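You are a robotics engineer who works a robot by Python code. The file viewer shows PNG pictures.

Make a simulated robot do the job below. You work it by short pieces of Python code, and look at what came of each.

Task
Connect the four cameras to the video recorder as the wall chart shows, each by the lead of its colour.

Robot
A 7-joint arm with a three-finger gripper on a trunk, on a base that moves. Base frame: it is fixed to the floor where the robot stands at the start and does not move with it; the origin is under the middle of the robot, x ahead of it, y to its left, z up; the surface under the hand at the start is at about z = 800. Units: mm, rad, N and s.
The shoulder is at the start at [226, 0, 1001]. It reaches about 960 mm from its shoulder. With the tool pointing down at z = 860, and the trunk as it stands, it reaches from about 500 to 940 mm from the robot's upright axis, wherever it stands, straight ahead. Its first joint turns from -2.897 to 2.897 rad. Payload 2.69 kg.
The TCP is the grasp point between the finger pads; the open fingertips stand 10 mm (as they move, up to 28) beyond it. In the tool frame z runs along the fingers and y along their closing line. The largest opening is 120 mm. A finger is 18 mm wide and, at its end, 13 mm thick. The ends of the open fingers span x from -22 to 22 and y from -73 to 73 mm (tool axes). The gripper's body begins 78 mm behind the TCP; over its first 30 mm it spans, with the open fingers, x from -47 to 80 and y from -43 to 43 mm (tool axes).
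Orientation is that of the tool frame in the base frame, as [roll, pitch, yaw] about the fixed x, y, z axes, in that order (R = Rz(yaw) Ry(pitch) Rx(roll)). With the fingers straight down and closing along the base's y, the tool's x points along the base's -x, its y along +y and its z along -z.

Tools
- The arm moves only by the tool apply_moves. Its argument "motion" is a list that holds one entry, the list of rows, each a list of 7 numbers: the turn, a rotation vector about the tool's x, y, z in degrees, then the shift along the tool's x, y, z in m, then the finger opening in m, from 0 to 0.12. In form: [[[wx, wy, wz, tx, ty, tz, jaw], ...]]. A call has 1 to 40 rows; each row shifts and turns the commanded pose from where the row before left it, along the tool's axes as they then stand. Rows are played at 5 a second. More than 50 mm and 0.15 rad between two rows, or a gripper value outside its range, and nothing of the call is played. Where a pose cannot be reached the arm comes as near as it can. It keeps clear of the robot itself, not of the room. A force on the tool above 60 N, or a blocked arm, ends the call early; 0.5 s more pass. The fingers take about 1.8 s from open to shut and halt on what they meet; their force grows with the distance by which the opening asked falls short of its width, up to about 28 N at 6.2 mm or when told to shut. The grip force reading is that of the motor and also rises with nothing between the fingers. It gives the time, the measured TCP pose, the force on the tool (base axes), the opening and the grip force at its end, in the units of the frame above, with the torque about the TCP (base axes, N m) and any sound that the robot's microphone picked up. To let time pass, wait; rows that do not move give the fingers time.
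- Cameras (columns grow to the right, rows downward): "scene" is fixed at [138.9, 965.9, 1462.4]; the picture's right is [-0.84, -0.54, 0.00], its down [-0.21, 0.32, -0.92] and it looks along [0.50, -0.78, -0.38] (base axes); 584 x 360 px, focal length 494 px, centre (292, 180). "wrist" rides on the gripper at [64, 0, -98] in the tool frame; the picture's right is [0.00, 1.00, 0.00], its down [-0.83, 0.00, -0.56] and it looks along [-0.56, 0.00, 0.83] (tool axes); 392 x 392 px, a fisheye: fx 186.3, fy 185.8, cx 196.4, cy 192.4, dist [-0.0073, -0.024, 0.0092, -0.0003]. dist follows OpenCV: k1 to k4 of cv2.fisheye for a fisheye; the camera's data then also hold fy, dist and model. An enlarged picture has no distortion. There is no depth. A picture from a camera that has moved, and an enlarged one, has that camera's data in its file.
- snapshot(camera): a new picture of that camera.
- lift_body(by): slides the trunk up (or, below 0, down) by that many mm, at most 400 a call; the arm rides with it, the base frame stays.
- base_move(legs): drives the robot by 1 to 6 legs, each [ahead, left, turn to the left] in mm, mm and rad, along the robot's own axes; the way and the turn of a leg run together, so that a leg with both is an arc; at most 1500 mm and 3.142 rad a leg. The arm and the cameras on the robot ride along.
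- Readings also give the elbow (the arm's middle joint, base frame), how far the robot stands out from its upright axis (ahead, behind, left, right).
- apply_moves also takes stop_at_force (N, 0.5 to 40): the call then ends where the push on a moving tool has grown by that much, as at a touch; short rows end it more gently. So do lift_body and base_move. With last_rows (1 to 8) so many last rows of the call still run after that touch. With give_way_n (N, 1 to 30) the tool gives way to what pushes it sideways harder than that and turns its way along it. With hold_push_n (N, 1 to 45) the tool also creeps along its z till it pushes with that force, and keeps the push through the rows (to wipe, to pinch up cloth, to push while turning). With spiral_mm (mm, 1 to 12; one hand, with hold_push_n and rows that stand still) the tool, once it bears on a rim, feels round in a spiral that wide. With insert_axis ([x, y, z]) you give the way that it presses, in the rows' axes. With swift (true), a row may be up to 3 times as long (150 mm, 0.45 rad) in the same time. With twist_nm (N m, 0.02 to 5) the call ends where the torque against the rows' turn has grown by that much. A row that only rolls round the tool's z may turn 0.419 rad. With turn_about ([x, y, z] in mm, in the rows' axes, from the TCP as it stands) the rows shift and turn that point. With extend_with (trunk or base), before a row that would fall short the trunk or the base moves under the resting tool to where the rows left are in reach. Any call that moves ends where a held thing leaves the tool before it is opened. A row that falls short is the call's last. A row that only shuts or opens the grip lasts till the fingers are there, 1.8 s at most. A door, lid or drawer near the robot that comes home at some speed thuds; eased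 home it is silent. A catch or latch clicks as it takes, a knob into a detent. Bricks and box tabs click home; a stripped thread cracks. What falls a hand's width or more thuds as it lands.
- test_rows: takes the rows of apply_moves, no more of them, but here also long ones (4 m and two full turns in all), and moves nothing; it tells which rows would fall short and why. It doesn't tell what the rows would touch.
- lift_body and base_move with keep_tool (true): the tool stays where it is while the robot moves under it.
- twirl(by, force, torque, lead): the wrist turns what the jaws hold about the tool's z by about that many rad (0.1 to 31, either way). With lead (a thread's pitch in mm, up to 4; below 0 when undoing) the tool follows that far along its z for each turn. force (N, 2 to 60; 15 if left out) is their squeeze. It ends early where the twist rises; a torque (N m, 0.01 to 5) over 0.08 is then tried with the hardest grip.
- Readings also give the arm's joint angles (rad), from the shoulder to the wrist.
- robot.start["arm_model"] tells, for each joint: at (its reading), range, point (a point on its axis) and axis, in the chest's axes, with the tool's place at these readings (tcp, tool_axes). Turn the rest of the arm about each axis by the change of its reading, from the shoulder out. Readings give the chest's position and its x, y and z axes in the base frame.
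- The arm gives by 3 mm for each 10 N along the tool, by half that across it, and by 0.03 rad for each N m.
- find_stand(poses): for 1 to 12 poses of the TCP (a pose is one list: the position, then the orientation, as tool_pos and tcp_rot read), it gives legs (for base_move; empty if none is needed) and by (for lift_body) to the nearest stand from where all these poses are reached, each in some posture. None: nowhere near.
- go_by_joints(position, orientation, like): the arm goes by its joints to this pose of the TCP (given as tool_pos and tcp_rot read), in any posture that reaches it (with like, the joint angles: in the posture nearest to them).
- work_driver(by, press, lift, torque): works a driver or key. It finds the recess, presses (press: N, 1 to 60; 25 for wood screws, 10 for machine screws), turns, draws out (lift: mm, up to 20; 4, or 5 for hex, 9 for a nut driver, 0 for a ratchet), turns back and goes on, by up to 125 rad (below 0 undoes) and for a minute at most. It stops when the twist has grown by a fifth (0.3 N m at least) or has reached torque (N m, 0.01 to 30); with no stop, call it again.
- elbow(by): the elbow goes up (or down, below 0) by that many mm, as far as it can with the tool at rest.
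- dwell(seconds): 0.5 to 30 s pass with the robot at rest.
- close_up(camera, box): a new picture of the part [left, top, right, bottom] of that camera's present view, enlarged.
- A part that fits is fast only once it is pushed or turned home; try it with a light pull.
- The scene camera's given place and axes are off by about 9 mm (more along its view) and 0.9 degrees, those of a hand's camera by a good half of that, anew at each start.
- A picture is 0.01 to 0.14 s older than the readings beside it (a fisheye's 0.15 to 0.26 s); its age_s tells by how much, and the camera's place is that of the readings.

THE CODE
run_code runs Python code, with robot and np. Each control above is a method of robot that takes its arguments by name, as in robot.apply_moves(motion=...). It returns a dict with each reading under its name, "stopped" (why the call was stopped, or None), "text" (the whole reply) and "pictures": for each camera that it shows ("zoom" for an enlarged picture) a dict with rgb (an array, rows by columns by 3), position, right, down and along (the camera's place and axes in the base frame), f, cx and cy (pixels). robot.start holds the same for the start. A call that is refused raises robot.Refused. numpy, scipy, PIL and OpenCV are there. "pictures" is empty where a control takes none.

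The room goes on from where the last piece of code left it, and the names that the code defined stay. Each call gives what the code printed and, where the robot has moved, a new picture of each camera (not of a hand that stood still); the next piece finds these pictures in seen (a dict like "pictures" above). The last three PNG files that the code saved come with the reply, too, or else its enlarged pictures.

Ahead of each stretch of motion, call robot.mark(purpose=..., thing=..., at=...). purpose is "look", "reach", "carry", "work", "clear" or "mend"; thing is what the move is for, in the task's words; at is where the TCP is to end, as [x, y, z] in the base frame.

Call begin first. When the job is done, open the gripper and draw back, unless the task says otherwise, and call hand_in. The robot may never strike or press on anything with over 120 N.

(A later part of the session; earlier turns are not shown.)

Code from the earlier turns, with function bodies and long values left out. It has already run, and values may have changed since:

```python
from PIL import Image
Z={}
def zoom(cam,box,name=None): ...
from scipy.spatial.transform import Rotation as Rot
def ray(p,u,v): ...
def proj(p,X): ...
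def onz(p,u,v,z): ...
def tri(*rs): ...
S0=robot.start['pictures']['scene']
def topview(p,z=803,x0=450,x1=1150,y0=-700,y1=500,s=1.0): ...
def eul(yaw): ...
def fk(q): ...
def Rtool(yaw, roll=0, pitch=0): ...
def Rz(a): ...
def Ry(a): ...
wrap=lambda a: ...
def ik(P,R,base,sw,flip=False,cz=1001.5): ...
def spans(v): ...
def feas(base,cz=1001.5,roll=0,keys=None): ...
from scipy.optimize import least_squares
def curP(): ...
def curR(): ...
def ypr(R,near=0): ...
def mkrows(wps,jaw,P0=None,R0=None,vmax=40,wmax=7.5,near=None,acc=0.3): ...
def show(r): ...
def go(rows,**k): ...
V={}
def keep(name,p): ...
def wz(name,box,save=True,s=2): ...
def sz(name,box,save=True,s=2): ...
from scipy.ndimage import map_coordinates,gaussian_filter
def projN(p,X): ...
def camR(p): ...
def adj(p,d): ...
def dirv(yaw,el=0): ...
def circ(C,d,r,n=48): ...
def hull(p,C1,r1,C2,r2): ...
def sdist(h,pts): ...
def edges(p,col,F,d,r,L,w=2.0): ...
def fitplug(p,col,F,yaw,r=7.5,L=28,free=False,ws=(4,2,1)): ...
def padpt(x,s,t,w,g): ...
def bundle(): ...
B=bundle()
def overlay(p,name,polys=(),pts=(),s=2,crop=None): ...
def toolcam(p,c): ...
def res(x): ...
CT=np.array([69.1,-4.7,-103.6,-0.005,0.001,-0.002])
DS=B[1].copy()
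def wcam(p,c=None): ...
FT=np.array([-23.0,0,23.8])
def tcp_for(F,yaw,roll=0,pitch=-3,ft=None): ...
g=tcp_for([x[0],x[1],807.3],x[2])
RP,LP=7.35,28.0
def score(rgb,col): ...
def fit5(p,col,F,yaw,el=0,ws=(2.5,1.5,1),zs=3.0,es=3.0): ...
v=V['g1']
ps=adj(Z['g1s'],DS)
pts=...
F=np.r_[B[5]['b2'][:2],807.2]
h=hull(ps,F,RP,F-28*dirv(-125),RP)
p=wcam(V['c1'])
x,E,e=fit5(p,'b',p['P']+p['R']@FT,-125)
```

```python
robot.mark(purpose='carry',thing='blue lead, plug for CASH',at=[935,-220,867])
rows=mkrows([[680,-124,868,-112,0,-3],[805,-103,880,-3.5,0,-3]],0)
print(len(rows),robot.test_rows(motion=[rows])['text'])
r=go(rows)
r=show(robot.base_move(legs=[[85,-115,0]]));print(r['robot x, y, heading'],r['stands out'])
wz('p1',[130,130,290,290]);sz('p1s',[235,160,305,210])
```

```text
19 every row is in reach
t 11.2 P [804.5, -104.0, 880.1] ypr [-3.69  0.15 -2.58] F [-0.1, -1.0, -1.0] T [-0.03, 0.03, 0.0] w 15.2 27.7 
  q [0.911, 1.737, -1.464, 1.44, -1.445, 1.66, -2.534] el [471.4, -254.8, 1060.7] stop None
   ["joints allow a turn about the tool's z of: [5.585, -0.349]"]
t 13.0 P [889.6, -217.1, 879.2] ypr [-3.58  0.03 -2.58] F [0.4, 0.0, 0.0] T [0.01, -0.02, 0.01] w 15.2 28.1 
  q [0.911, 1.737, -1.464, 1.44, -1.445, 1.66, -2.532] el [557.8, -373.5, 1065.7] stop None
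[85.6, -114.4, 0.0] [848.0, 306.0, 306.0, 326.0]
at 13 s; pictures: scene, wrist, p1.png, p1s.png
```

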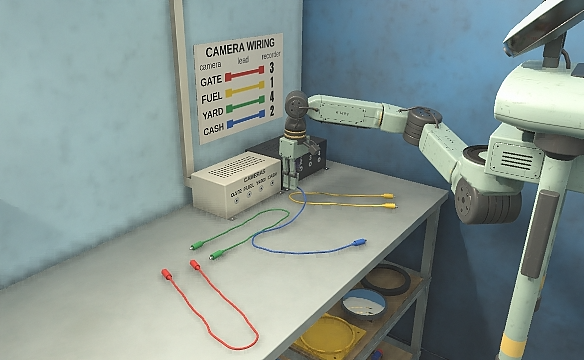

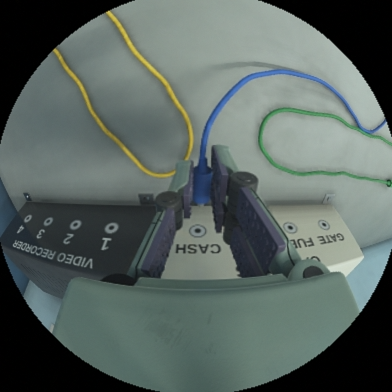

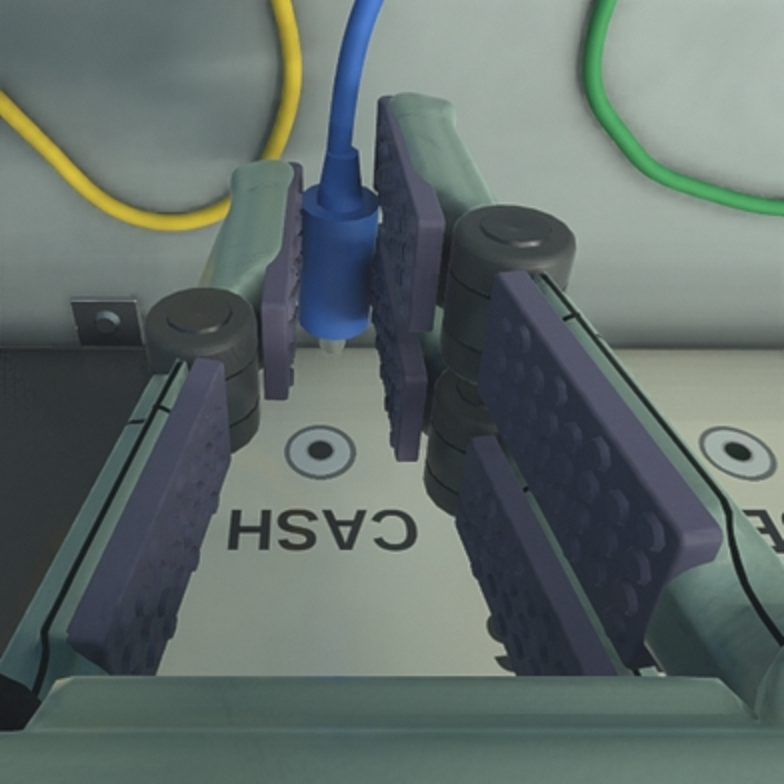

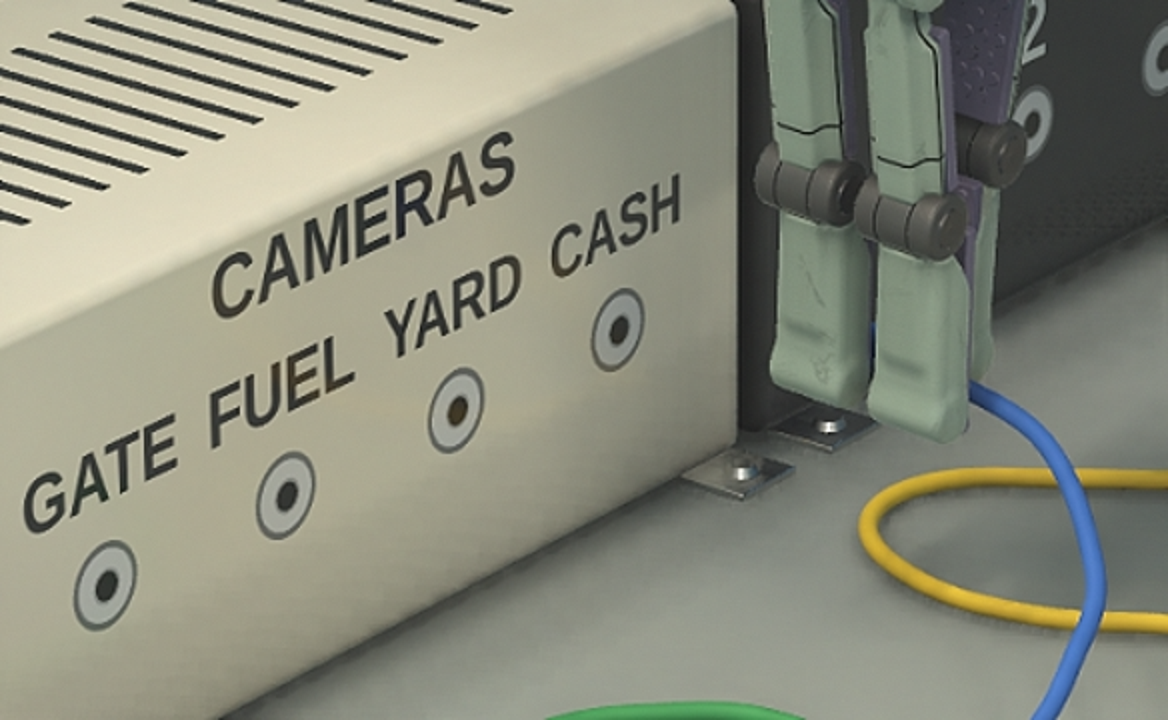

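```python
FY=-3.5
def ringedges(p,C,r,w):
    g=gaussian_filter(p['rgb'].astype(float).mean(2),.6);d=dirv(FY);o=np.arange(r-w,r+w,.04)
    U=circ(np.zeros(3),d,1,60);out=[];st=[]
    for u in U:
        q=projN(p,C+o[:,None]*u)
        if q.min()<1 or q[:,0].max()>g.shape[1]-1 or q[:,1].max()>g.shape[0]-1:continue
        v=map_coordinates(g,[q[:,1]-.5,q[:,0]-.5],order=3,prefilter=False);gr=-np.gradient(v);i=gr.argmax()
        if 1<i<len(o)-2:out.append(q[i]);st.append(gr[i])
    out=np.array(out);st=np.array(st);return out[st>.35*np.median(st)]
def onface(p,uv,C):
    n=dirv(FY);uv=np.atleast_2d(uv)
    D=np.outer((uv[:,0]-p['cx'])/p['f'],p['right'])+np.outer((uv[:,1]-p['cy'])/p['f'],p['down'])+p['along']
    return p['position']+D*(((C-p['position'])@n)/(D@n))[:,None]
def findhole(p,C,w=5):
    g=p['rgb'].astype(float).mean(2);d=dirv(FY);l=dirv(FY+90);best=None
    A=np.r_[circ(np.zeros(3),d,1,6),circ(np.zeros(3),d,2.4,12)];Bc=np.r_[circ(np.zeros(3),d,5.2,16),circ(np.zeros(3),d,7.6,16)]
    def smp(X):
        q=projN(p,X);return map_coordinates(g,[q[:,1]-.5,q[:,0]-.5],order=1,mode='nearest').mean()
    for a in np.arange(-w,w+.1,.5):
        for b in np.arange(-w,w+.1,.5):
            c=C+a*l+[0,0,b];s=smp(c+Bc)-smp(c+A)-.5*smp(circ(c,d,9.7,24))
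            if best is None or s>best[0]:best=(s,c)
    return best[1]
def fitring(p,C,r=9.0,find=True):
    C=findhole(p,np.array(C,float)) if find else np.array(C,float);l=dirv(FY+90)
    for w in (1.6,.9):
        E=ringedges(p,C,r,w);X=onface(p,E,C)-C;a,b=X@l,X[:,2]
        s=least_squares(lambda v:np.hypot(a-v[0],b-v[1])-v[2],[0,0,r],loss='cauchy',f_scale=.15)
        C=C+s.x[0]*l+[0,0,s.x[1]];r=s.x[2]
    return C,r,np.median(abs(s.fun)),len(E)
SO={k:B[6][k].copy() for k in ('GATE','FUEL','YARD','CASH')}
for i in range(4):SO[str(i+1)]=np.array([966,-324.5,845])+56*i*dirv(FY-90)
def boxat(X,h):
    w=keep('tmp',robot.snapshot(camera='wrist')['pictures']['wrist']);u,v=proj(wcam(w),X);return [max(0,u-h),max(0,v-h),min(392,u+h),min(392,v+h)]
def sbox(X,h=30):
    u,v=proj(adj(S0,DS),X);return [u-h,v-h*.616,u+h,v+h*.616]
RO=[]
for k in ('GATE','FUEL','CASH','1','2','3','4'):
    p=wz('p1'+k,boxat(SO[k],16),save=k in('CASH','3'));pc=wcam(p)
    C,r_,e,n=fitring(pc,SO[k]);print(k,C,round(r_,3),round(e,3),n);RO.append((k,p,projN(pc,C)[0],r_/((C-pc['position'])@dirv(FY))))
for k in ('GATE','FUEL','YARD','CASH'):
    for p,pc in ((V['wcam'],wcam(V['wcam'])),(Z['p1s'],adj(Z['p1s'],DS))):
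        C,r_,e,n=fitring(pc,SO[k]);print(k,C,round(r_,3),round(e,3),n);RO.append((k,p,projN(pc,C)[0],r_/((C-pc['position'])@dirv(FY))))
for k in '1234':
    p=Z['rec'];pc=adj(p,DS)
    C,r_,e,n=fitring(pc,SO[k]);print(k,C,round(r_,3),round(e,3),n);RO.append((k,p,projN(pc,C)[0],r_/((C-pc['position'])@dirv(FY))))
p=wcam(wz('p1plug',[170,155,235,220],save=False))
x,E,e=fit5(p,'b',p['P']+p['R']@FT,-3.5,ws=(1.5,1,.7));print(x,e,p['R'].T@(x[:3]-p['P']))
h=hull(p,x[:3],RP,x[:3]-LP*dirv(*x[3:]),RP);overlay(p,'o1',[h.points[h.vertices]],E)
```

```text
GATE [982.65 -56.31 842.16] 8.064 0.052 60
FUEL [ 979.44 -112.24  841.79] 8.089 0.058 60
CASH [ 972.36 -225.07  841.58] 8.122 0.056 60
1 [ 965.78 -328.17  841.48] 8.148 0.056 60
2 [ 962.3  -385.07  841.28] 8.162 0.057 60
3 [ 958.82 -441.97  841.18] 8.192 0.061 60
4 [ 955.31 -499.29  840.97] 8.219 0.074 60
GATE [982.57 -57.62 846.87] 7.698 0.075 60
GATE [982.72 -55.15 844.69] 8.044 0.039 60
FUEL [ 979.35 -113.73  846.63] 7.705 0.083 60
FUEL [ 979.5  -111.32  844.54] 8.03 0.04 60
YARD [ 976.34 -169.91  846.19] 7.742 0.062 60
YARD [ 976.48 -167.6   844.24] 8.017 0.055 60
CASH [ 972.3  -226.02  846.56] 7.716 0.116 60
CASH [ 972.49 -222.87  844.67] 7.99 0.053 60
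1 [ 965.99 -324.62  844.77] 8.184 0.1 60
2 [ 962.57 -380.5   844.77] 8.233 0.13 60
3 [ 959.16 -436.39  844.75] 8.238 0.102 60
4 [ 955.74 -492.29  844.73] 8.322 0.141 60
[ 915.65 -219.13  855.38   -5.74    5.35] 1.0065561474900881 [-25.03  -0.41  24.98]
at 13 s; pictures: p1CASH.png, p13.png, o1.png
```

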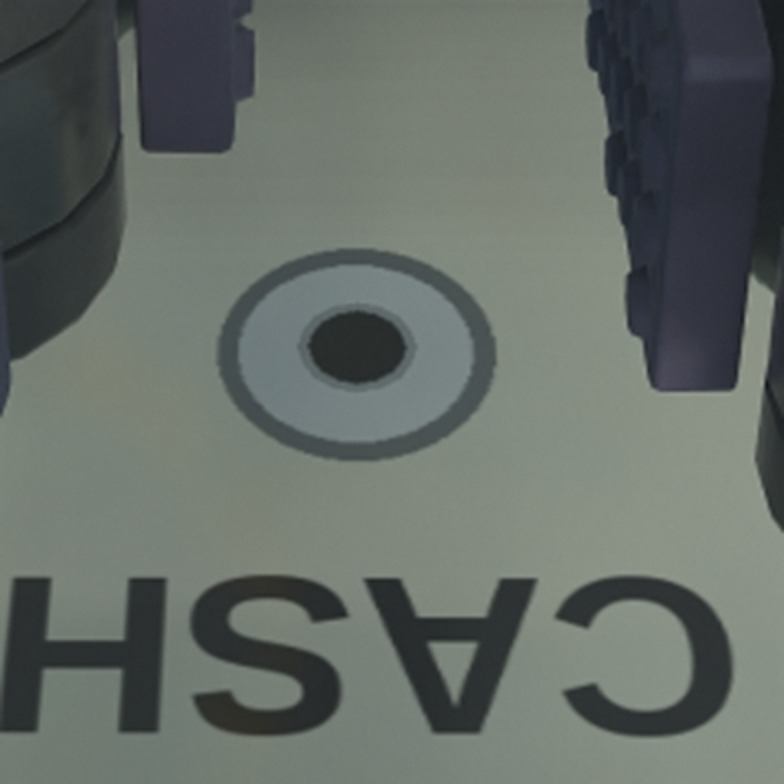

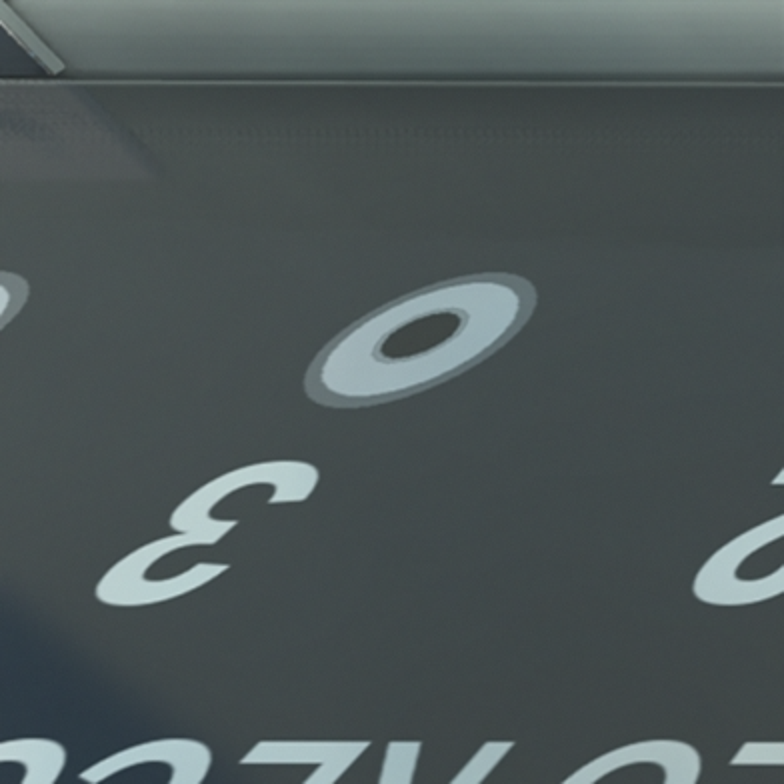

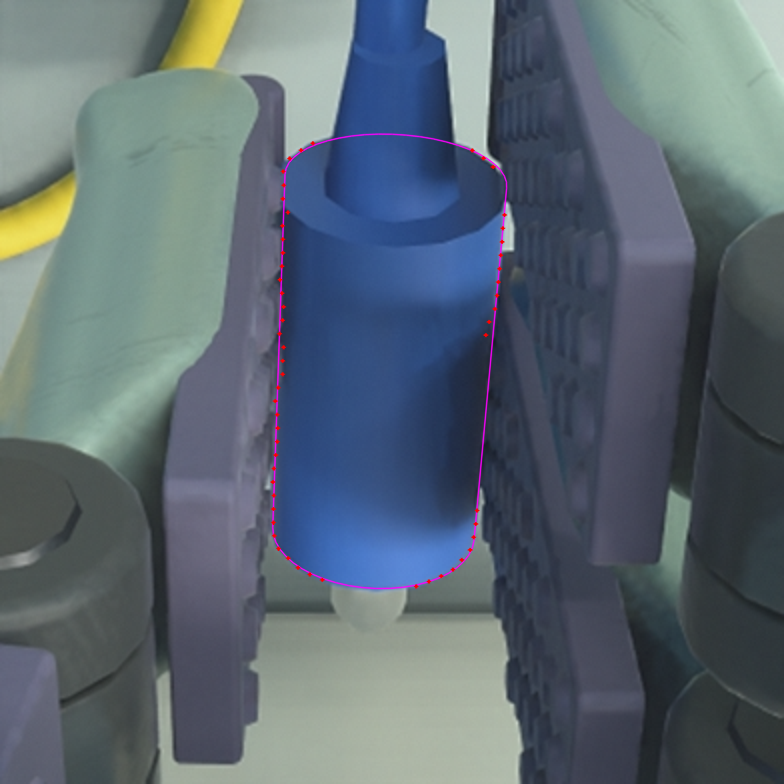

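```python
IDX={'GATE':(0,0),'FUEL':(1,0),'YARD':(2,0),'CASH':(3,0),'1':(0,1),'2':(1,1),'3':(2,1),'4':(3,1)}
def sockpos(m,k):
    i,b=IDX[k];return m[:3]+(m[4]*i+m[5]*b)*dirv(m[3]-90)+b*m[6]*dirv(m[3])
# relative to this view alone, spacing fixed at 56
def res(x):
    m=np.r_[x[:4],56,x[4],x[5]];o=[]
    for k,p,uv,rr in RO[:7]:
        X=sockpos(m,k);X=X+[0,0,x[6]*(X[1]+220)];o+=list(projN(wcam(p),X)[0]-uv)
    return o
s=least_squares(res,[982,-55,845,-3.5,270,0,0]);print(s.x,s.x[6],np.abs(s.fun).max());m=np.r_[s.x[:4],56,s.x[4:6]];print(sockpos(m,'CASH'))
FY=m[3]
print('box foot',onface(wcam(V['p1']),np.array([[350,348.5],[700,349],[30,349]])/2,sockpos(m,'CASH')))
# plug features in tool frame
pt=toolcam(V['p1plug'],CT)
for nm,uv,zz in [('rear centre',(396,188),22.6),('relief end',(399,38),22.1),('pin tip sphere',(368.5,595),24.5)]:
    print(nm,onz(pt,uv[0]/2,uv[1]/2,zz))
pt=toolcam(V['g1'],CT)
for nm,uv,zz in [('rear centre',(363,145),22.6),('relief end',(363,62),22.1),('pin tip sphere',(359,370),24.5)]:
    print(nm,onz(pt,uv[0]/2,uv[1]/2,zz))
v=V['p1'];print(v['R'].T@(v['position']-v['P']),Rot.from_matrix(camR(toolcam(v,np.zeros(6))).T@v['R'].T@camR(v)).as_rotvec()*1e3)
```

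```text
[981.57 -57.34 843.15  -3.75 270.02  -0.03  -0.  ] -0.0006920147698821503 0.22762188559465812
[ 970.59 -224.98  843.15]
box foot [[ 971.22 -215.27  801.3 ]
 [ 978.4  -105.76  800.92]
 [ 964.71 -314.72  802.1 ]]
rear centre [ 4.12  0.51 22.6 ]
relief end [14.7   0.44 22.1 ]
pin tip sphere [-30.59  -0.69  24.5 ]
rear centre [ 4.57 -0.38 22.6 ]
relief end [15.   -0.59 22.1 ]
pin tip sphere [-29.51  -0.21  24.5 ]
[ 65.21   1.21 -99.33] [-0.01  0.08 -4.68]
at 13 s; pictures: none, as the robot has not moved
```

```python
SM=m.copy();SO={k:sockpos(SM,k) for k in IDX}
ft=np.array([-23.1,-0.45,23.2])
g=tcp_for(SO['CASH']-15*dirv(FY),FY+1.8,0,-2.3,ft);print(g)
rows=mkrows([g-np.r_[15*dirv(FY),0,0,0],g],0,vmax=22)
print(len(rows),robot.test_rows(motion=[rows+[[0,0,0,-0.02,0,0,0]]])['text'])
r=go(rows)
def check(k,name,col=None):
    p=wcam(wz(name,[166,168,234,236],save=False))
    C,r_,e,n=fitring(p,SO[k],8.0);C2=p['position']+(C-p['position'])*RR/r_
    print('ring',C,r_,e,n,'scaled',C2)
    overlay(p,name,[projN(p,circ(C,dirv(FY),r_))],[projN(p,C)[0]]);return p,C,C2
RR=8.03
p,C,C2=check('CASH','q1');sz('q1s',sbox(SO['CASH'],22))
```

```text
[ 931.64 -222.74  865.4    -1.95    0.     -2.3 ]
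5 every row is in reach
t 14.3 P [931.7, -222.0, 865.4] ypr [-1.92  0.09 -2.29] F [0.5, -0.2, -1.0] T [0.03, 0.04, -0.04] w 15.2 27.8 
  q [0.798, 1.716, -1.501, 1.227, -1.473, 1.649, -2.669] el [585.2, -342.6, 1055.4] stop None
   ["joints allow a turn about the tool's z of: [5.76, -0.349]"]
ring [ 970.68 -223.57  845.84] 7.876414712496555 0.05607588763166316 59 scaled [ 972.87 -223.55  843.5 ]
at 14 s; pictures: scene, wrist, q1.png, q1s.png
```

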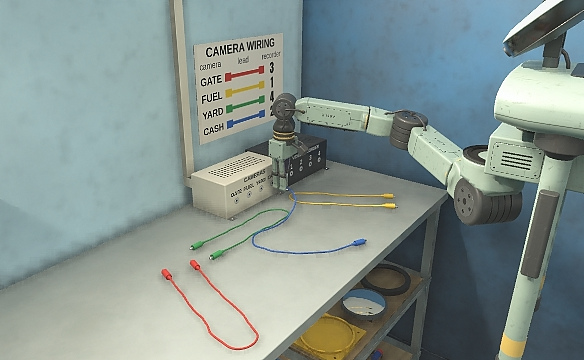

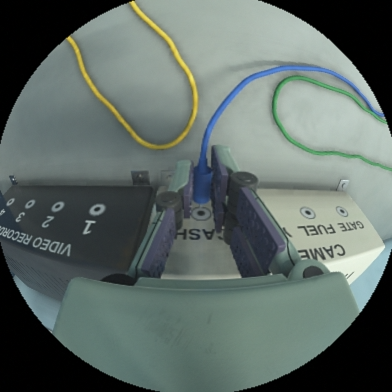

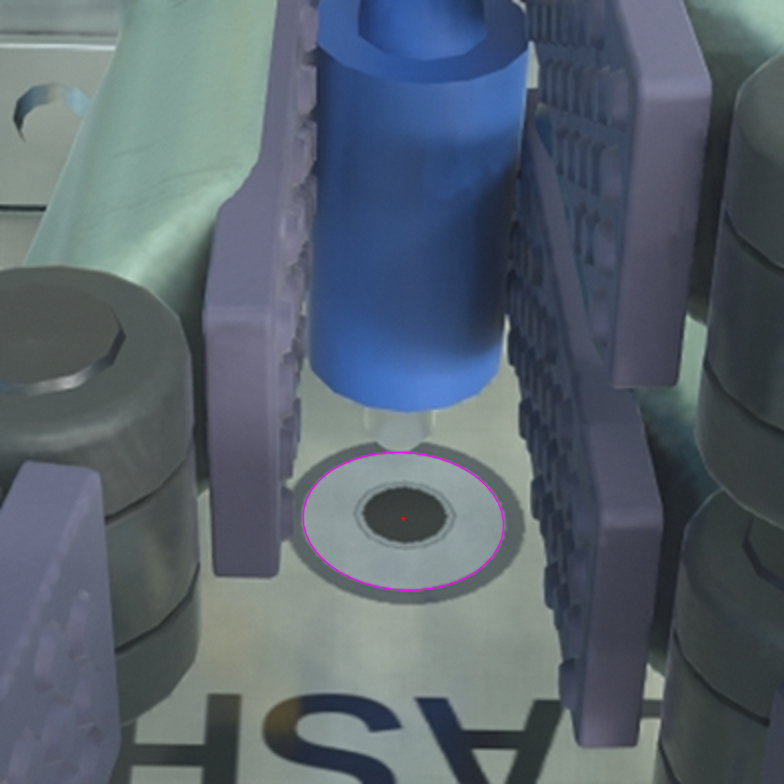

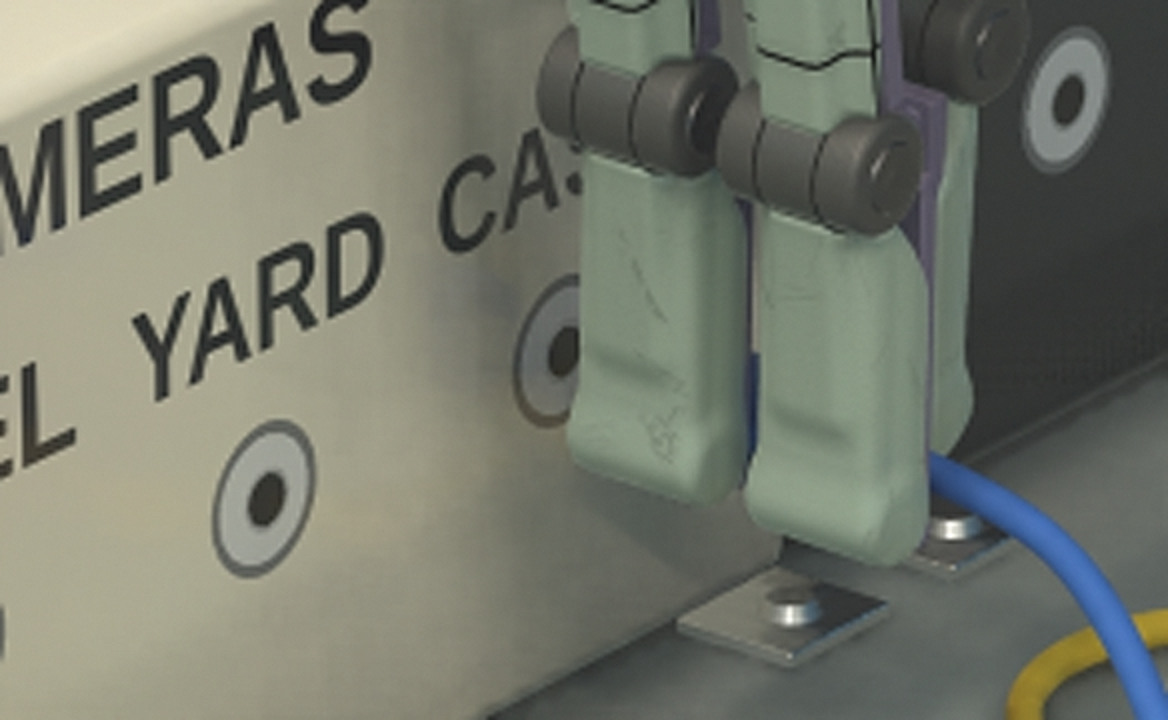

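```python
def locate(keys):
    w=keep('tmp',robot.snapshot(camera='wrist')['pictures']['wrist']);ob=[]
    for k in keys:
        u,v=proj(wcam(w),SO[k]);h=16
        p=wcam(wz('tmp2',[max(0,u-h),max(0,v-h),min(392,u+h),min(392,v+h)],save=False))
        try:C,r_,e,n=fitring(p,SO[k],8.0)
        except Exception as ex:print(k,'fail');continue
        print(' ',k,C,round(r_,2),round(e,3),n)
        if e<.13 and n>35 and abs(r_-8)<.5:ob.append((k,p,projN(p,C)[0]))
    def pos(x,k):
        X=sockpos(np.r_[x[:4],56,270,0],k);return X+[0,0,x[4]*(X[1]+220)]
    res=lambda x:np.r_[np.concatenate([projN(p,pos(x,k))[0]-uv for k,p,uv in ob]),(x[:3]-SM[:3])/8,(x[3]-SM[3])/.8,x[4]/.012]
    s=least_squares(res,np.r_[SM[:4],0]);print('  line',s.x,abs(s.fun).max())
    return {k:pos(s.x,k) for k in IDX}
L=locate(['GATE','FUEL','CASH','1','2','3'])
def offs(X,ft,plugyaw=0):
    F=curP()+curR()@ft;d=X-F;return np.array([d@dirv(FY),d@dirv(FY+90),d[2]])
print(L['CASH'],offs(L['CASH'],ft),offs(L['CASH'],np.array([-32.3,-.75,23.3])))
Image.fromarray(V['tmp']['rgb']).save('x.png')
```

```text
GATE [981.56 -57.48 844.51] 7.99 0.072 60
  FUEL [ 977.91 -113.19  844.86] 7.94 0.06 60
  CASH [ 970.68 -223.58  845.81] 7.87 0.057 60
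  1 [ 964.14 -322.97  846.62] 7.82 0.056 60
  2 [ 960.59 -377.1   847.04] 7.78 0.032 60
  3 [ 957.01 -431.72  847.73] 8.29 0.226 46
  line [982.74 -55.88 843.53  -3.4   -0.  ] 0.43774833533250124
[ 972.78 -223.58  843.53] [17.09  0.76  0.39] [7.89 0.76 0.12]
at 14 s; pictures: x.png
```

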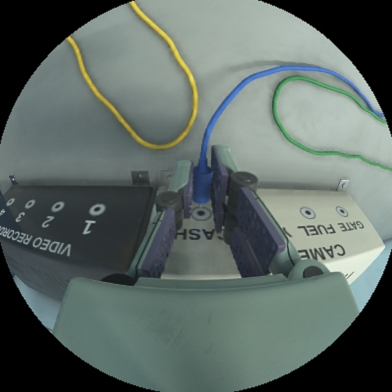

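```python
FY=-3.55
def rel(steps,jaw=0):
    R=curR();M=np.c_[dirv(FY),dirv(FY+90),[0,0,1]]
    return [[0.,0.,0.]+[float(v) for v in R.T@M@np.array(s,float)/1000]+[jaw/1000] for s in steps]
P_pre=curP()
robot.mark(purpose='work',thing='blue lead, plug into CASH',at=(P_pre+17*dirv(FY)).round().tolist())
r=go(rel([[4,.75,.2]]+[[3,0,0]]*6),stop_at_force=20)
print(curP()-P_pre)
wz('i1',[166,160,234,228]);sz('i1s',sbox(SO['CASH'],22))
```

```text
t 16.4 P [945.0, -222.9, 866.9] ypr [-1.87 -0.03 -1.32] F [-5.9, 0.1, 1.3] T [0.0, 0.13, -0.07] w 15.2 27.6 
  q [0.742, 1.717, -1.511, 1.127, -1.473, 1.667, -2.712] el [595.2, -329.3, 1055.7] stop stopped in row 7: the force on the tool changed by as much as was asked; the commanded pose now lies on the row's line, as far along as the tool got
   ["joints allow a turn about the tool's z of: [5.76, -0.175]", 'heard: snap', "stopped in row 7: the force on the tool changed by as much as was asked; the commanded pose now lies on the row's line, as far along as the tool got"]
[13.3 -0.9  1.5]
at 16 s; pictures: scene, wrist, i1.png, i1s.png
```

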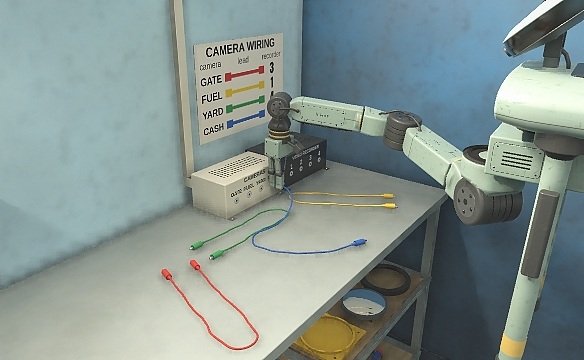

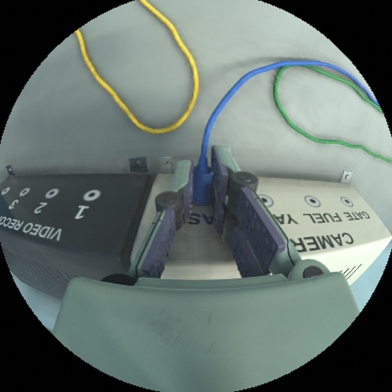

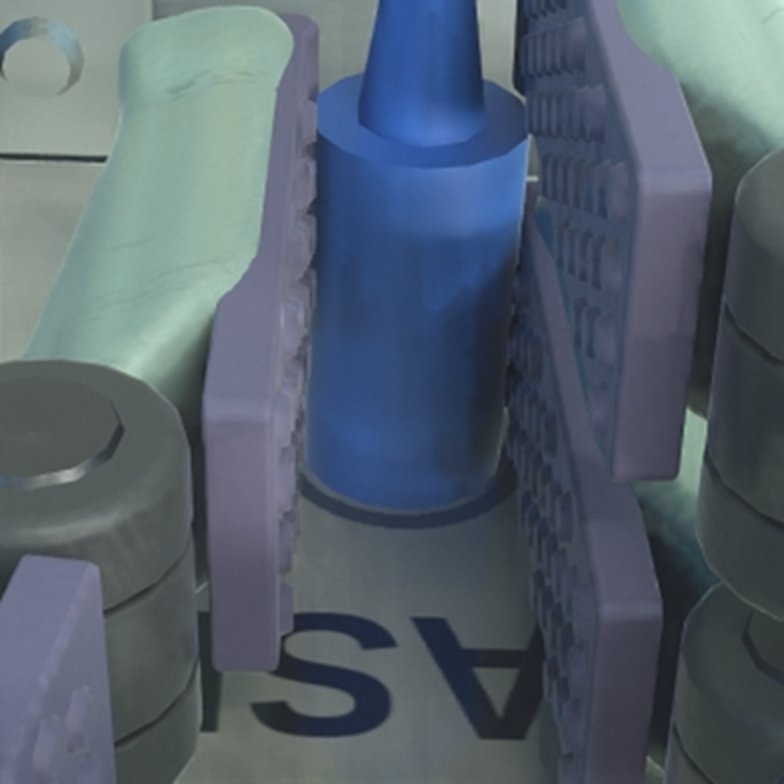

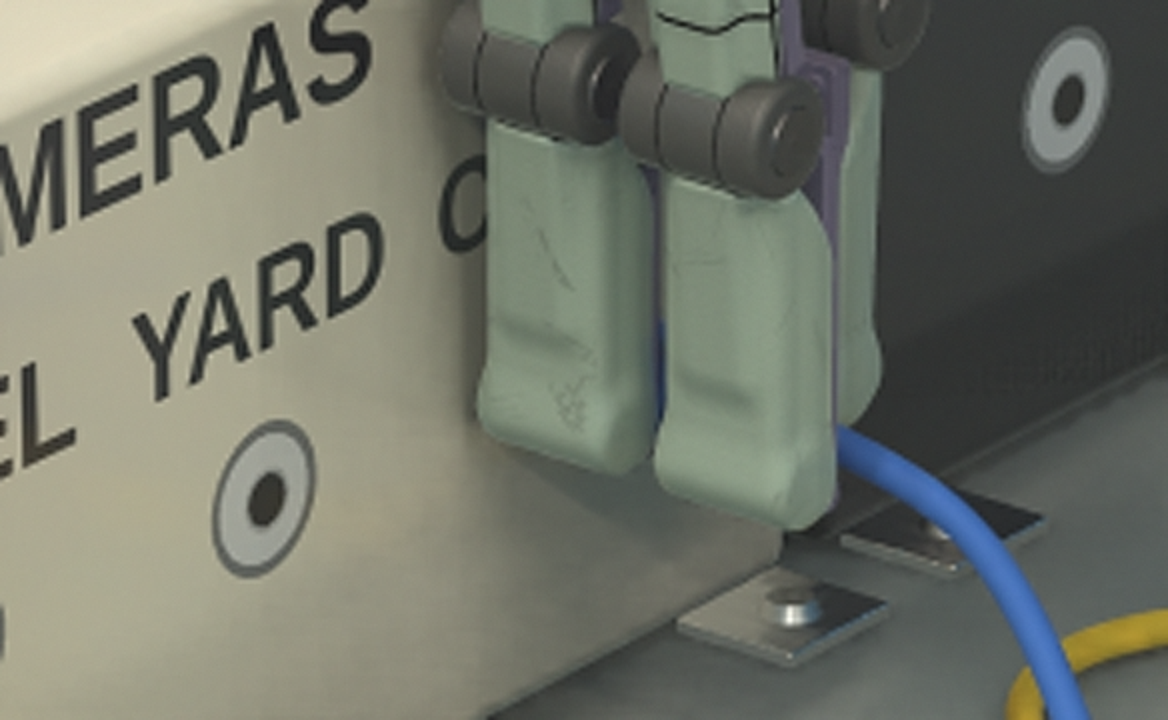

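```python
r=go(rel([[-1.2,0,0],[-1.2,0,0],[0,0,0],[0,0,0]]))
wz('i2',[166,160,234,228])
```

```text
t 17.3 P [945.4, -222.8, 866.1] ypr [-1.86  0.15 -2.52] F [1.8, 1.3, 0.3] T [0.02, 0.01, 0.0] w 15.2 27.8 
  q [0.763, 1.716, -1.506, 1.162, -1.48, 1.646, -2.7] el [590.8, -331.0, 1054.2] stop None
   ['mean force: [2.6, 0.63, 0.52]', "joints allow a turn about the tool's z of: [5.76, -0.175]"]
at 17 s; pictures: scene, wrist, i2.png
```

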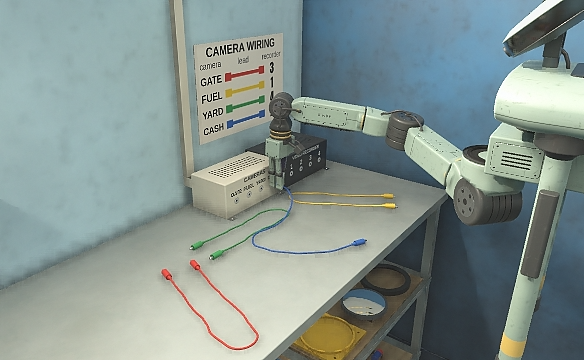

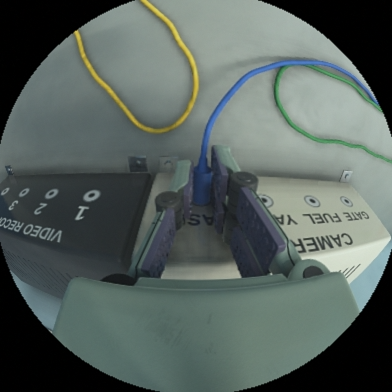

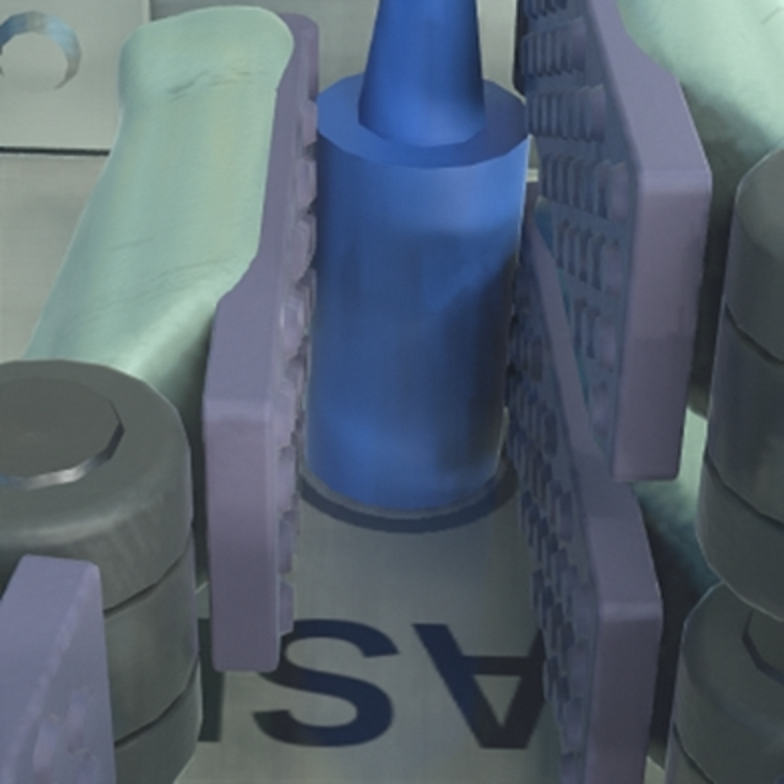

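```python
ZP=807.3
def scene_plug(col,F,yaw,name='sp'):
    p=adj(sz(name,sbox(np.r_[F[:2],ZP]-14*dirv(yaw),28),save=False),DS)
    x,E,e=fitplug(p,col,np.r_[F[:2],ZP],yaw,RP,LP,ws=(5,3,2,1));F=np.r_[x[:2],ZP];h=hull(p,F,RP,F-LP*dirv(x[2]),RP)
    overlay(p,name,[h.points[h.vertices]],s=1);print('scene plug',x[:3],round(e,2));return F,x[2]
F,yw=scene_plug('b',B[5]['b1'],-124.7)
g=tcp_for(F,yw);P=curP();y0=ypr(curR())
wps=[np.r_[P-6*dirv(FY)+[0,0,25],y0],[880,-205,915,-20,0,-3],[680,-105,900,yw+25,0,-3],g+[0,0,30,0,0,0]]
rows=[[0,0,0,0,0,0,.032]]+mkrows(wps,32)
print(len(rows),robot.test_rows(motion=[rows])['text'])
```

```text
scene plug [ 595.34 -105.97 -118.86] 0.39
20 every row is in reach
at 17 s; pictures: scene, wrist, sp.png
```

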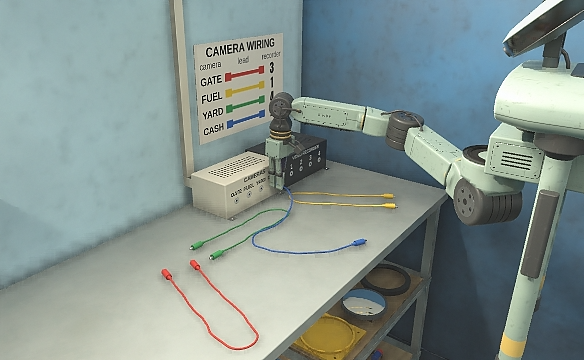

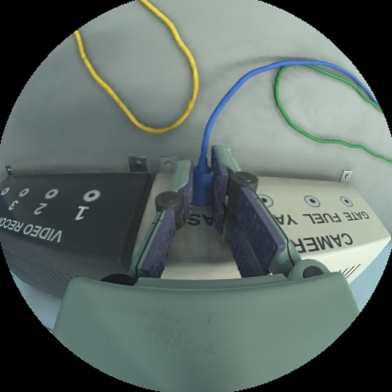

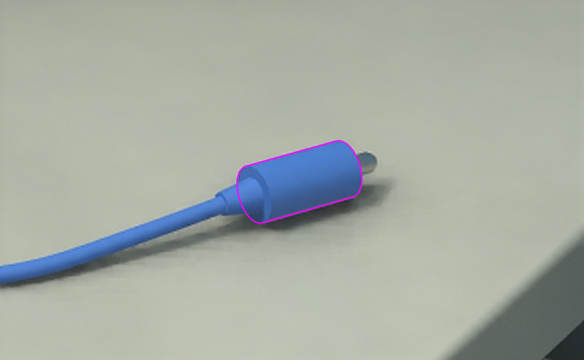

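```python
def release(thing,jaw=32,up=(10,18,12),back=(3,4,4)):
    robot.mark(purpose='clear',thing=thing,at=(curP()-sum(back)*dirv(FY)+[0,0,sum(up)]).round().tolist())
    u=-curR()[:,2];ul=u@dirv(FY+90)
    return go(rel([[0,0,0]]+[[-b,ul*a,a] for a,b in zip(up,back)],jaw))
release('blue lead, plug in CASH')
robot.mark(purpose='reach',thing='blue lead, plug for recorder 2',at=g[:3].round().tolist())
r=go(mkrows([[680,-105,900,yw+22,0,-3],g+[0,0,25,0,0,0]],32,vmax=45,wmax=8))
def wrist_plug(col,F,yaw,name='wp'):
    p=wcam(wz(name,boxat(F-14*dirv(yaw),36),save=False))
    x,E,e=fitplug(p,col,F,yaw,RP,LP,ws=(4,2,1));x5,E,e5=fit5(p,col,np.r_[x[:2],F[2]],x[2],ws=(1,))
    h=hull(p,x5[:3],RP,x5[:3]-LP*dirv(*x5[3:]),RP);overlay(p,name,[h.points[h.vertices]],E)
    print('wrist plug',x[:3],round(e,2),'free',x5,round(e5,2),'tool',p['R'].T@(x5[:3]-p['P']));return np.r_[x[:2],F[2]],x[2],x5
Fw,yww,x5=wrist_plug('b',F,yw)
sz('d1s',sbox(SO['CASH']-20*dirv(FY),25))
```

```text
t 19.0 P [932.8, -221.2, 907.4] ypr [-1.7  -0.21 -2.18] F [0.6, 0.2, -0.5] T [0.01, -0.01, -0.03] w 32.5 0.0 
  q [0.778, 1.773, -1.47, 1.18, -1.44, 1.705, -2.688] el [587.5, -335.7, 1077.6] stop None
   ["joints allow a turn about the tool's z of: [5.76, -0.175]"]
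t 23.1 P [608.5, -84.2, 854.9] ypr [-119.2     0.09   -2.69] F [0.2, -0.7, -0.3] T [0.03, 0.0, -0.02] w 32.5 0.0 
  q [1.143, 1.864, -1.377, 2.428, -1.225, 1.518, 0.236] el [483.7, -409.7, 1109.6] stop None
   ["joints allow a turn about the tool's z of: [1.571, -3.316]"]
wrist plug [ 593.23 -106.55 -119.52] 0.33 free [ 593.52 -106.01  808.05 -119.46   -1.41] 0.14 tool [-24.11  -2.51  48.04]
at 23 s; pictures: scene, wrist, wp.png, d1s.png
```

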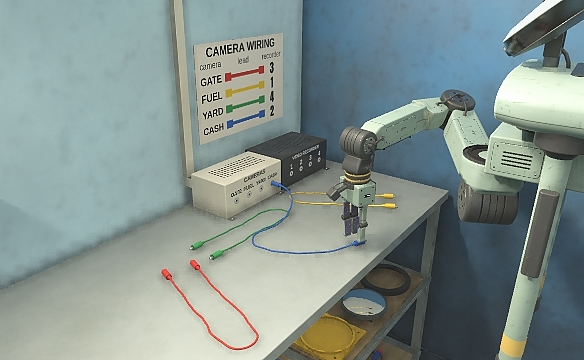

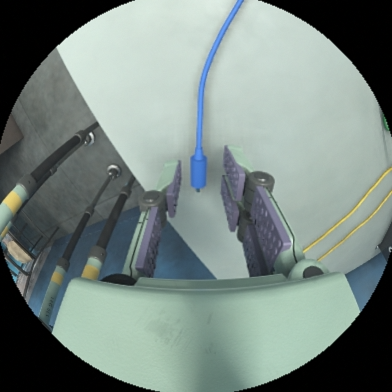

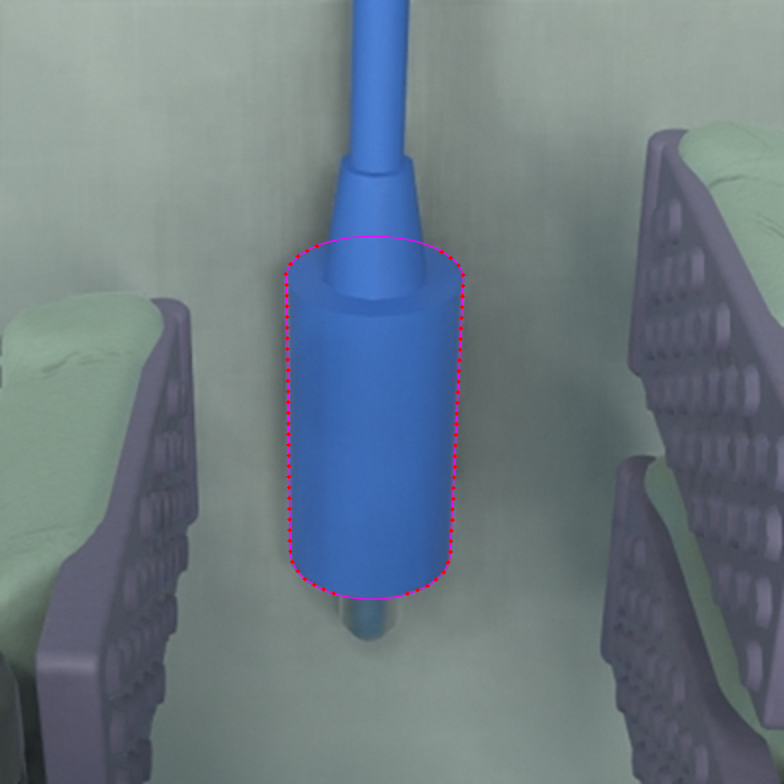

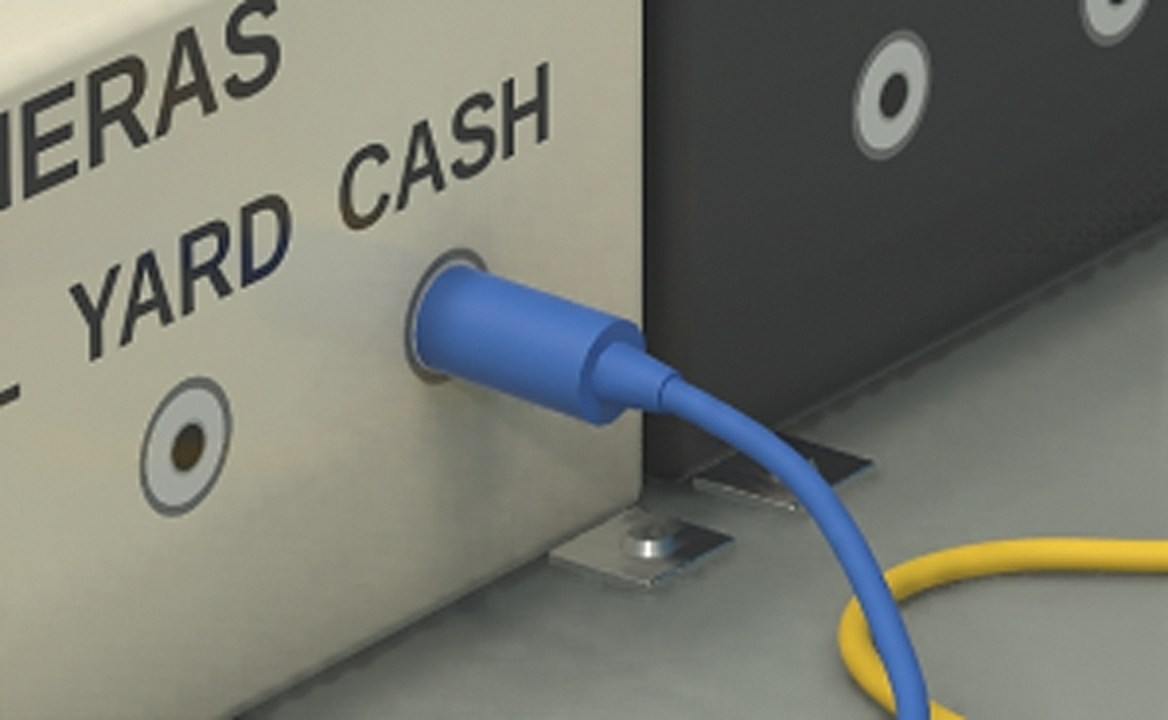

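```python
FT=np.array([-22.8,0,24.1])
def grasp(x5,flip=False):
    g=tcp_for(x5[:3],x5[3]);print('grasp',g)
    rows=mkrows([g],30,vmax=18);return go(rows+[[0,0,0,0,0,0,.030],[0,0,0,0,0,0,0.]])
def inhand(col,name='ih'):
    p=wcam(wz(name,[170,155,235,220],save=False));yw=ypr(curR())[0]
    x,E,e=fit5(p,col,p['P']+p['R']@FT,yw,ws=(1.5,1,.7),zs=.1,es=.2);ft=p['R'].T@(x[:3]-p['P']);print('in hand',ft,'dyaw',x[3]-yw,'el',x[4],round(e,2))
    h=hull(p,x[:3],RP,x[:3]-LP*dirv(*x[3:]),RP);overlay(p,name,[h.points[h.vertices]],E);return ft,x[3]-yw
r=grasp(x5);ft,dy=inhand('b')
SM=np.array([981.5,-56,843,-3.55,56,270,0]);SO={k:sockpos(SM,k) for k in IDX}
for base in ([195,-115,0],[205,-115,0]):
  for roll in (0,-5,-10):
    g=tcp_for(SO['2'],FY+1,roll);o=ik(g[:3],Rtool(*g[3:]),base,np.radians(85));print(base,roll,o[0],o[2])
```

```text
grasp [ 605.34  -85.09  830.92 -119.46    0.     -3.  ]
t 25.1 P [605.7, -85.6, 829.1] ypr [-119.22   -0.15   -3.15] F [0.1, 0.2, -0.2] T [0.01, 0.0, 0.0] w 14.8 28.2 
  q [1.136, 1.845, -1.447, 2.45, -1.283, 1.489, 0.253] el [490.1, -414.0, 1102.0] stop None
   ['mean force: [0.13, -0.19, -0.27]', "joints allow a turn about the tool's z of: [2.793, -3.316]"]
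in hand [-23.84  -0.24  25.04] dyaw -1.0954040260057383 el 5.468052258327105 2.08
[195, -115, 0] 0 [ 1.24  1.76 -1.52  1.49 -1.41  1.59 -2.84] [ 569.31 -437.74 1069.91]
[195, -115, 0] -5 [ 1.22  1.76 -1.51  1.53 -1.49  1.62 -2.79] [ 574.12 -435.49 1069.93]
[195, -115, 0] -10 [ 1.21  1.75 -1.51  1.57 -1.57  1.65 -2.74] [ 579.9  -432.87 1068.93]
[205, -115, 0] 0 [ 1.27  1.76 -1.51  1.53 -1.4   1.59 -2.83] [ 569.95 -441.78 1070.38]
[205, -115, 0] -5 [ 1.25  1.76 -1.51  1.57 -1.48  1.62 -2.78] [ 575.01 -439.58 1070.39]
[205, -115, 0] -10 [ 1.23  1.75 -1.5   1.61 -1.57  1.65 -2.73] [ 581.07 -437.04 1069.39]
at 25 s; pictures: scene, wrist, ih.png
```

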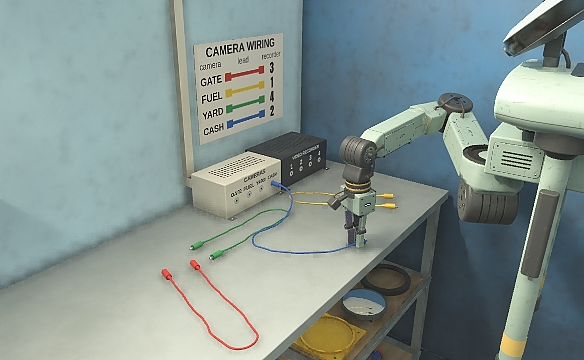

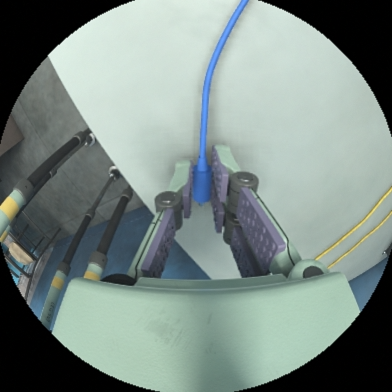

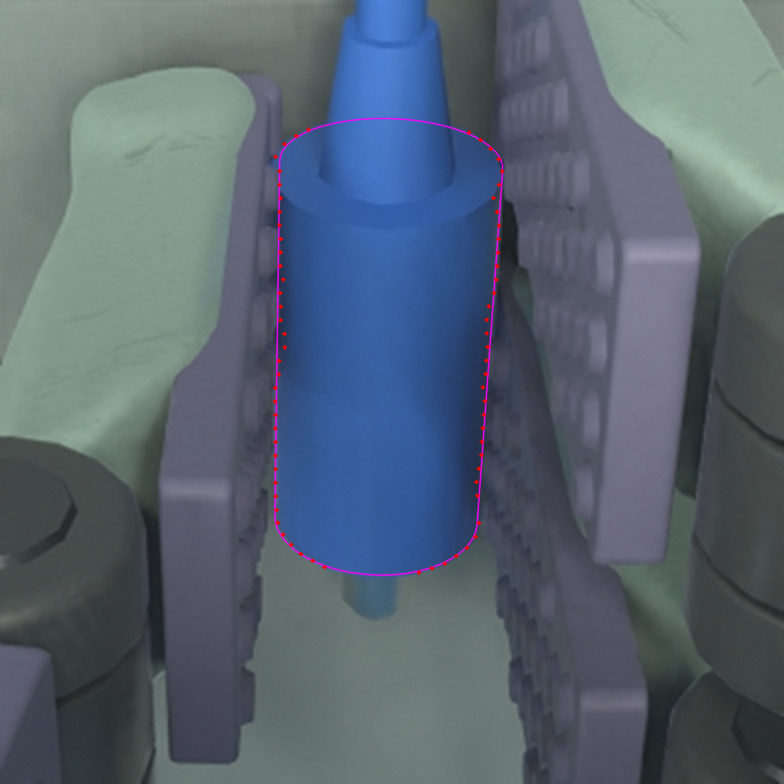

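```python
for nm in ('g1','c1','p1plug','ih'):
    p=wcam(V[nm]);yw=ypr(p['R'])[0];F=p['P']+p['R']@FT
    x,E,e=fitplug(p,'b',F,yw,free=True,ws=(1.5,1,.7));print(nm,p['R'].T@(np.r_[x[:2],F[2]]-p['P']),x[2]-yw,x[3:],e)
g=tcp_for(SO['2']-16*dirv(FY),FY+1.3,0,-3,np.array([-22.4,-.25,23.5]));print(g)
mid=g+[-110-35,0,10,0,0,0]
rows=mkrows([[606,-105,866,-108,0,-3],[665,-280,885,-50,0,-3],mid],0)
print(len(rows),robot.test_rows(motion=[rows])['text'])
```

```text
g1 [-22.9   -0.24  24.1 ] 0.4576863290749884 [ 7.33 27.95] 0.10592821876116294
c1 [-24.13  -0.46  24.17] -1.54635674369068 [ 7.15 28.63] 0.9699947333875713
p1plug [-24.08  -0.46  24.16] -1.8942409369882274 [ 7.2  28.44] 1.1446243166545274
ih [-22.87  -0.29  24.1 ] -0.9156582987244377 [ 7.14 28.58] 1.159487324627373
[ 921.77 -379.21  865.3    -2.25    0.     -3.  ]
18 every row is in reach
at 25 s; pictures: scene, wrist
```

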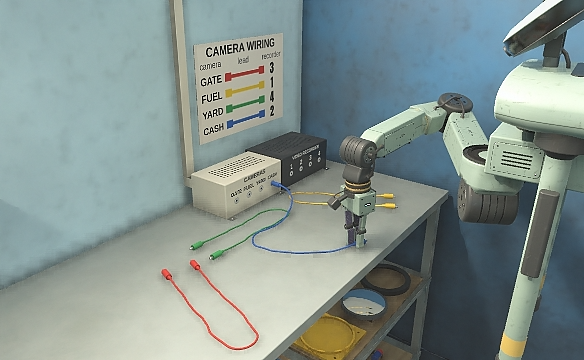

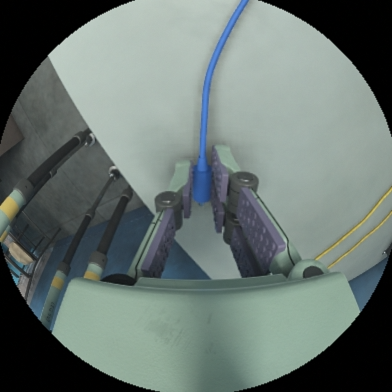

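```python
robot.mark(purpose='carry',thing='blue lead, plug for recorder 2',at=g[:3].round().tolist())
mid=g+[-110-20,1,2,0,0,0]
r=go(mkrows([[610,-105,866,-108,0,-3],[690,-270,885,-50,0,-3],mid],0))
r=show(robot.base_move(legs=[[110,0,0]]));print(r['robot x, y, heading'],r['stands out'])
L=locate(['GATE','FUEL','YARD','2','4'])
ft=np.array([-22.2,-.3,23.3]);print(L['2'],offs(L['2'],ft))
wz('p2',[150,150,260,260]);
```

```text
t 29.1 P [790.6, -379.6, 869.0] ypr [-2.43  0.15 -3.27] F [0.0, 0.5, -0.1] T [-0.01, -0.01, -0.01] w 14.8 27.6 
  q [1.335, 1.662, -1.398, 1.628, -1.487, 1.682, -2.789] el [429.6, -455.2, 1039.7] stop None
   ["joints allow a turn about the tool's z of: [5.76, -0.175]"]
t 30.6 P [900.1, -379.6, 867.4] ypr [-2.6   0.15 -3.32] F [0.3, -0.9, -0.2] T [-0.01, 0.0, 0.01] w 14.8 27.6 
  q [1.335, 1.662, -1.398, 1.63, -1.487, 1.682, -2.787] el [536.5, -454.2, 1041.5] stop None
[197.8, -114.1, 0.003] [748.0, 306.0, 306.0, 401.0]
  GATE [981.4  -57.58 841.97] 7.99 0.048 60
  FUEL [ 977.97 -112.86  841.73] 7.99 0.071 60
  YARD [ 974.53 -168.3   841.6 ] 8.03 0.054 60
  2 [ 961.23 -382.66  840.78] 8.1 0.054 60
  4 [ 954.2  -495.98  840.39] 8.15 0.056 60
  line [981.5  -57.33 842.    -3.81  -0.  ] 0.5857110357198962
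[ 959.81 -382.61  842.11] [36.27  0.55 -3.31]
at 31 s; pictures: scene, wrist, p2.png
```

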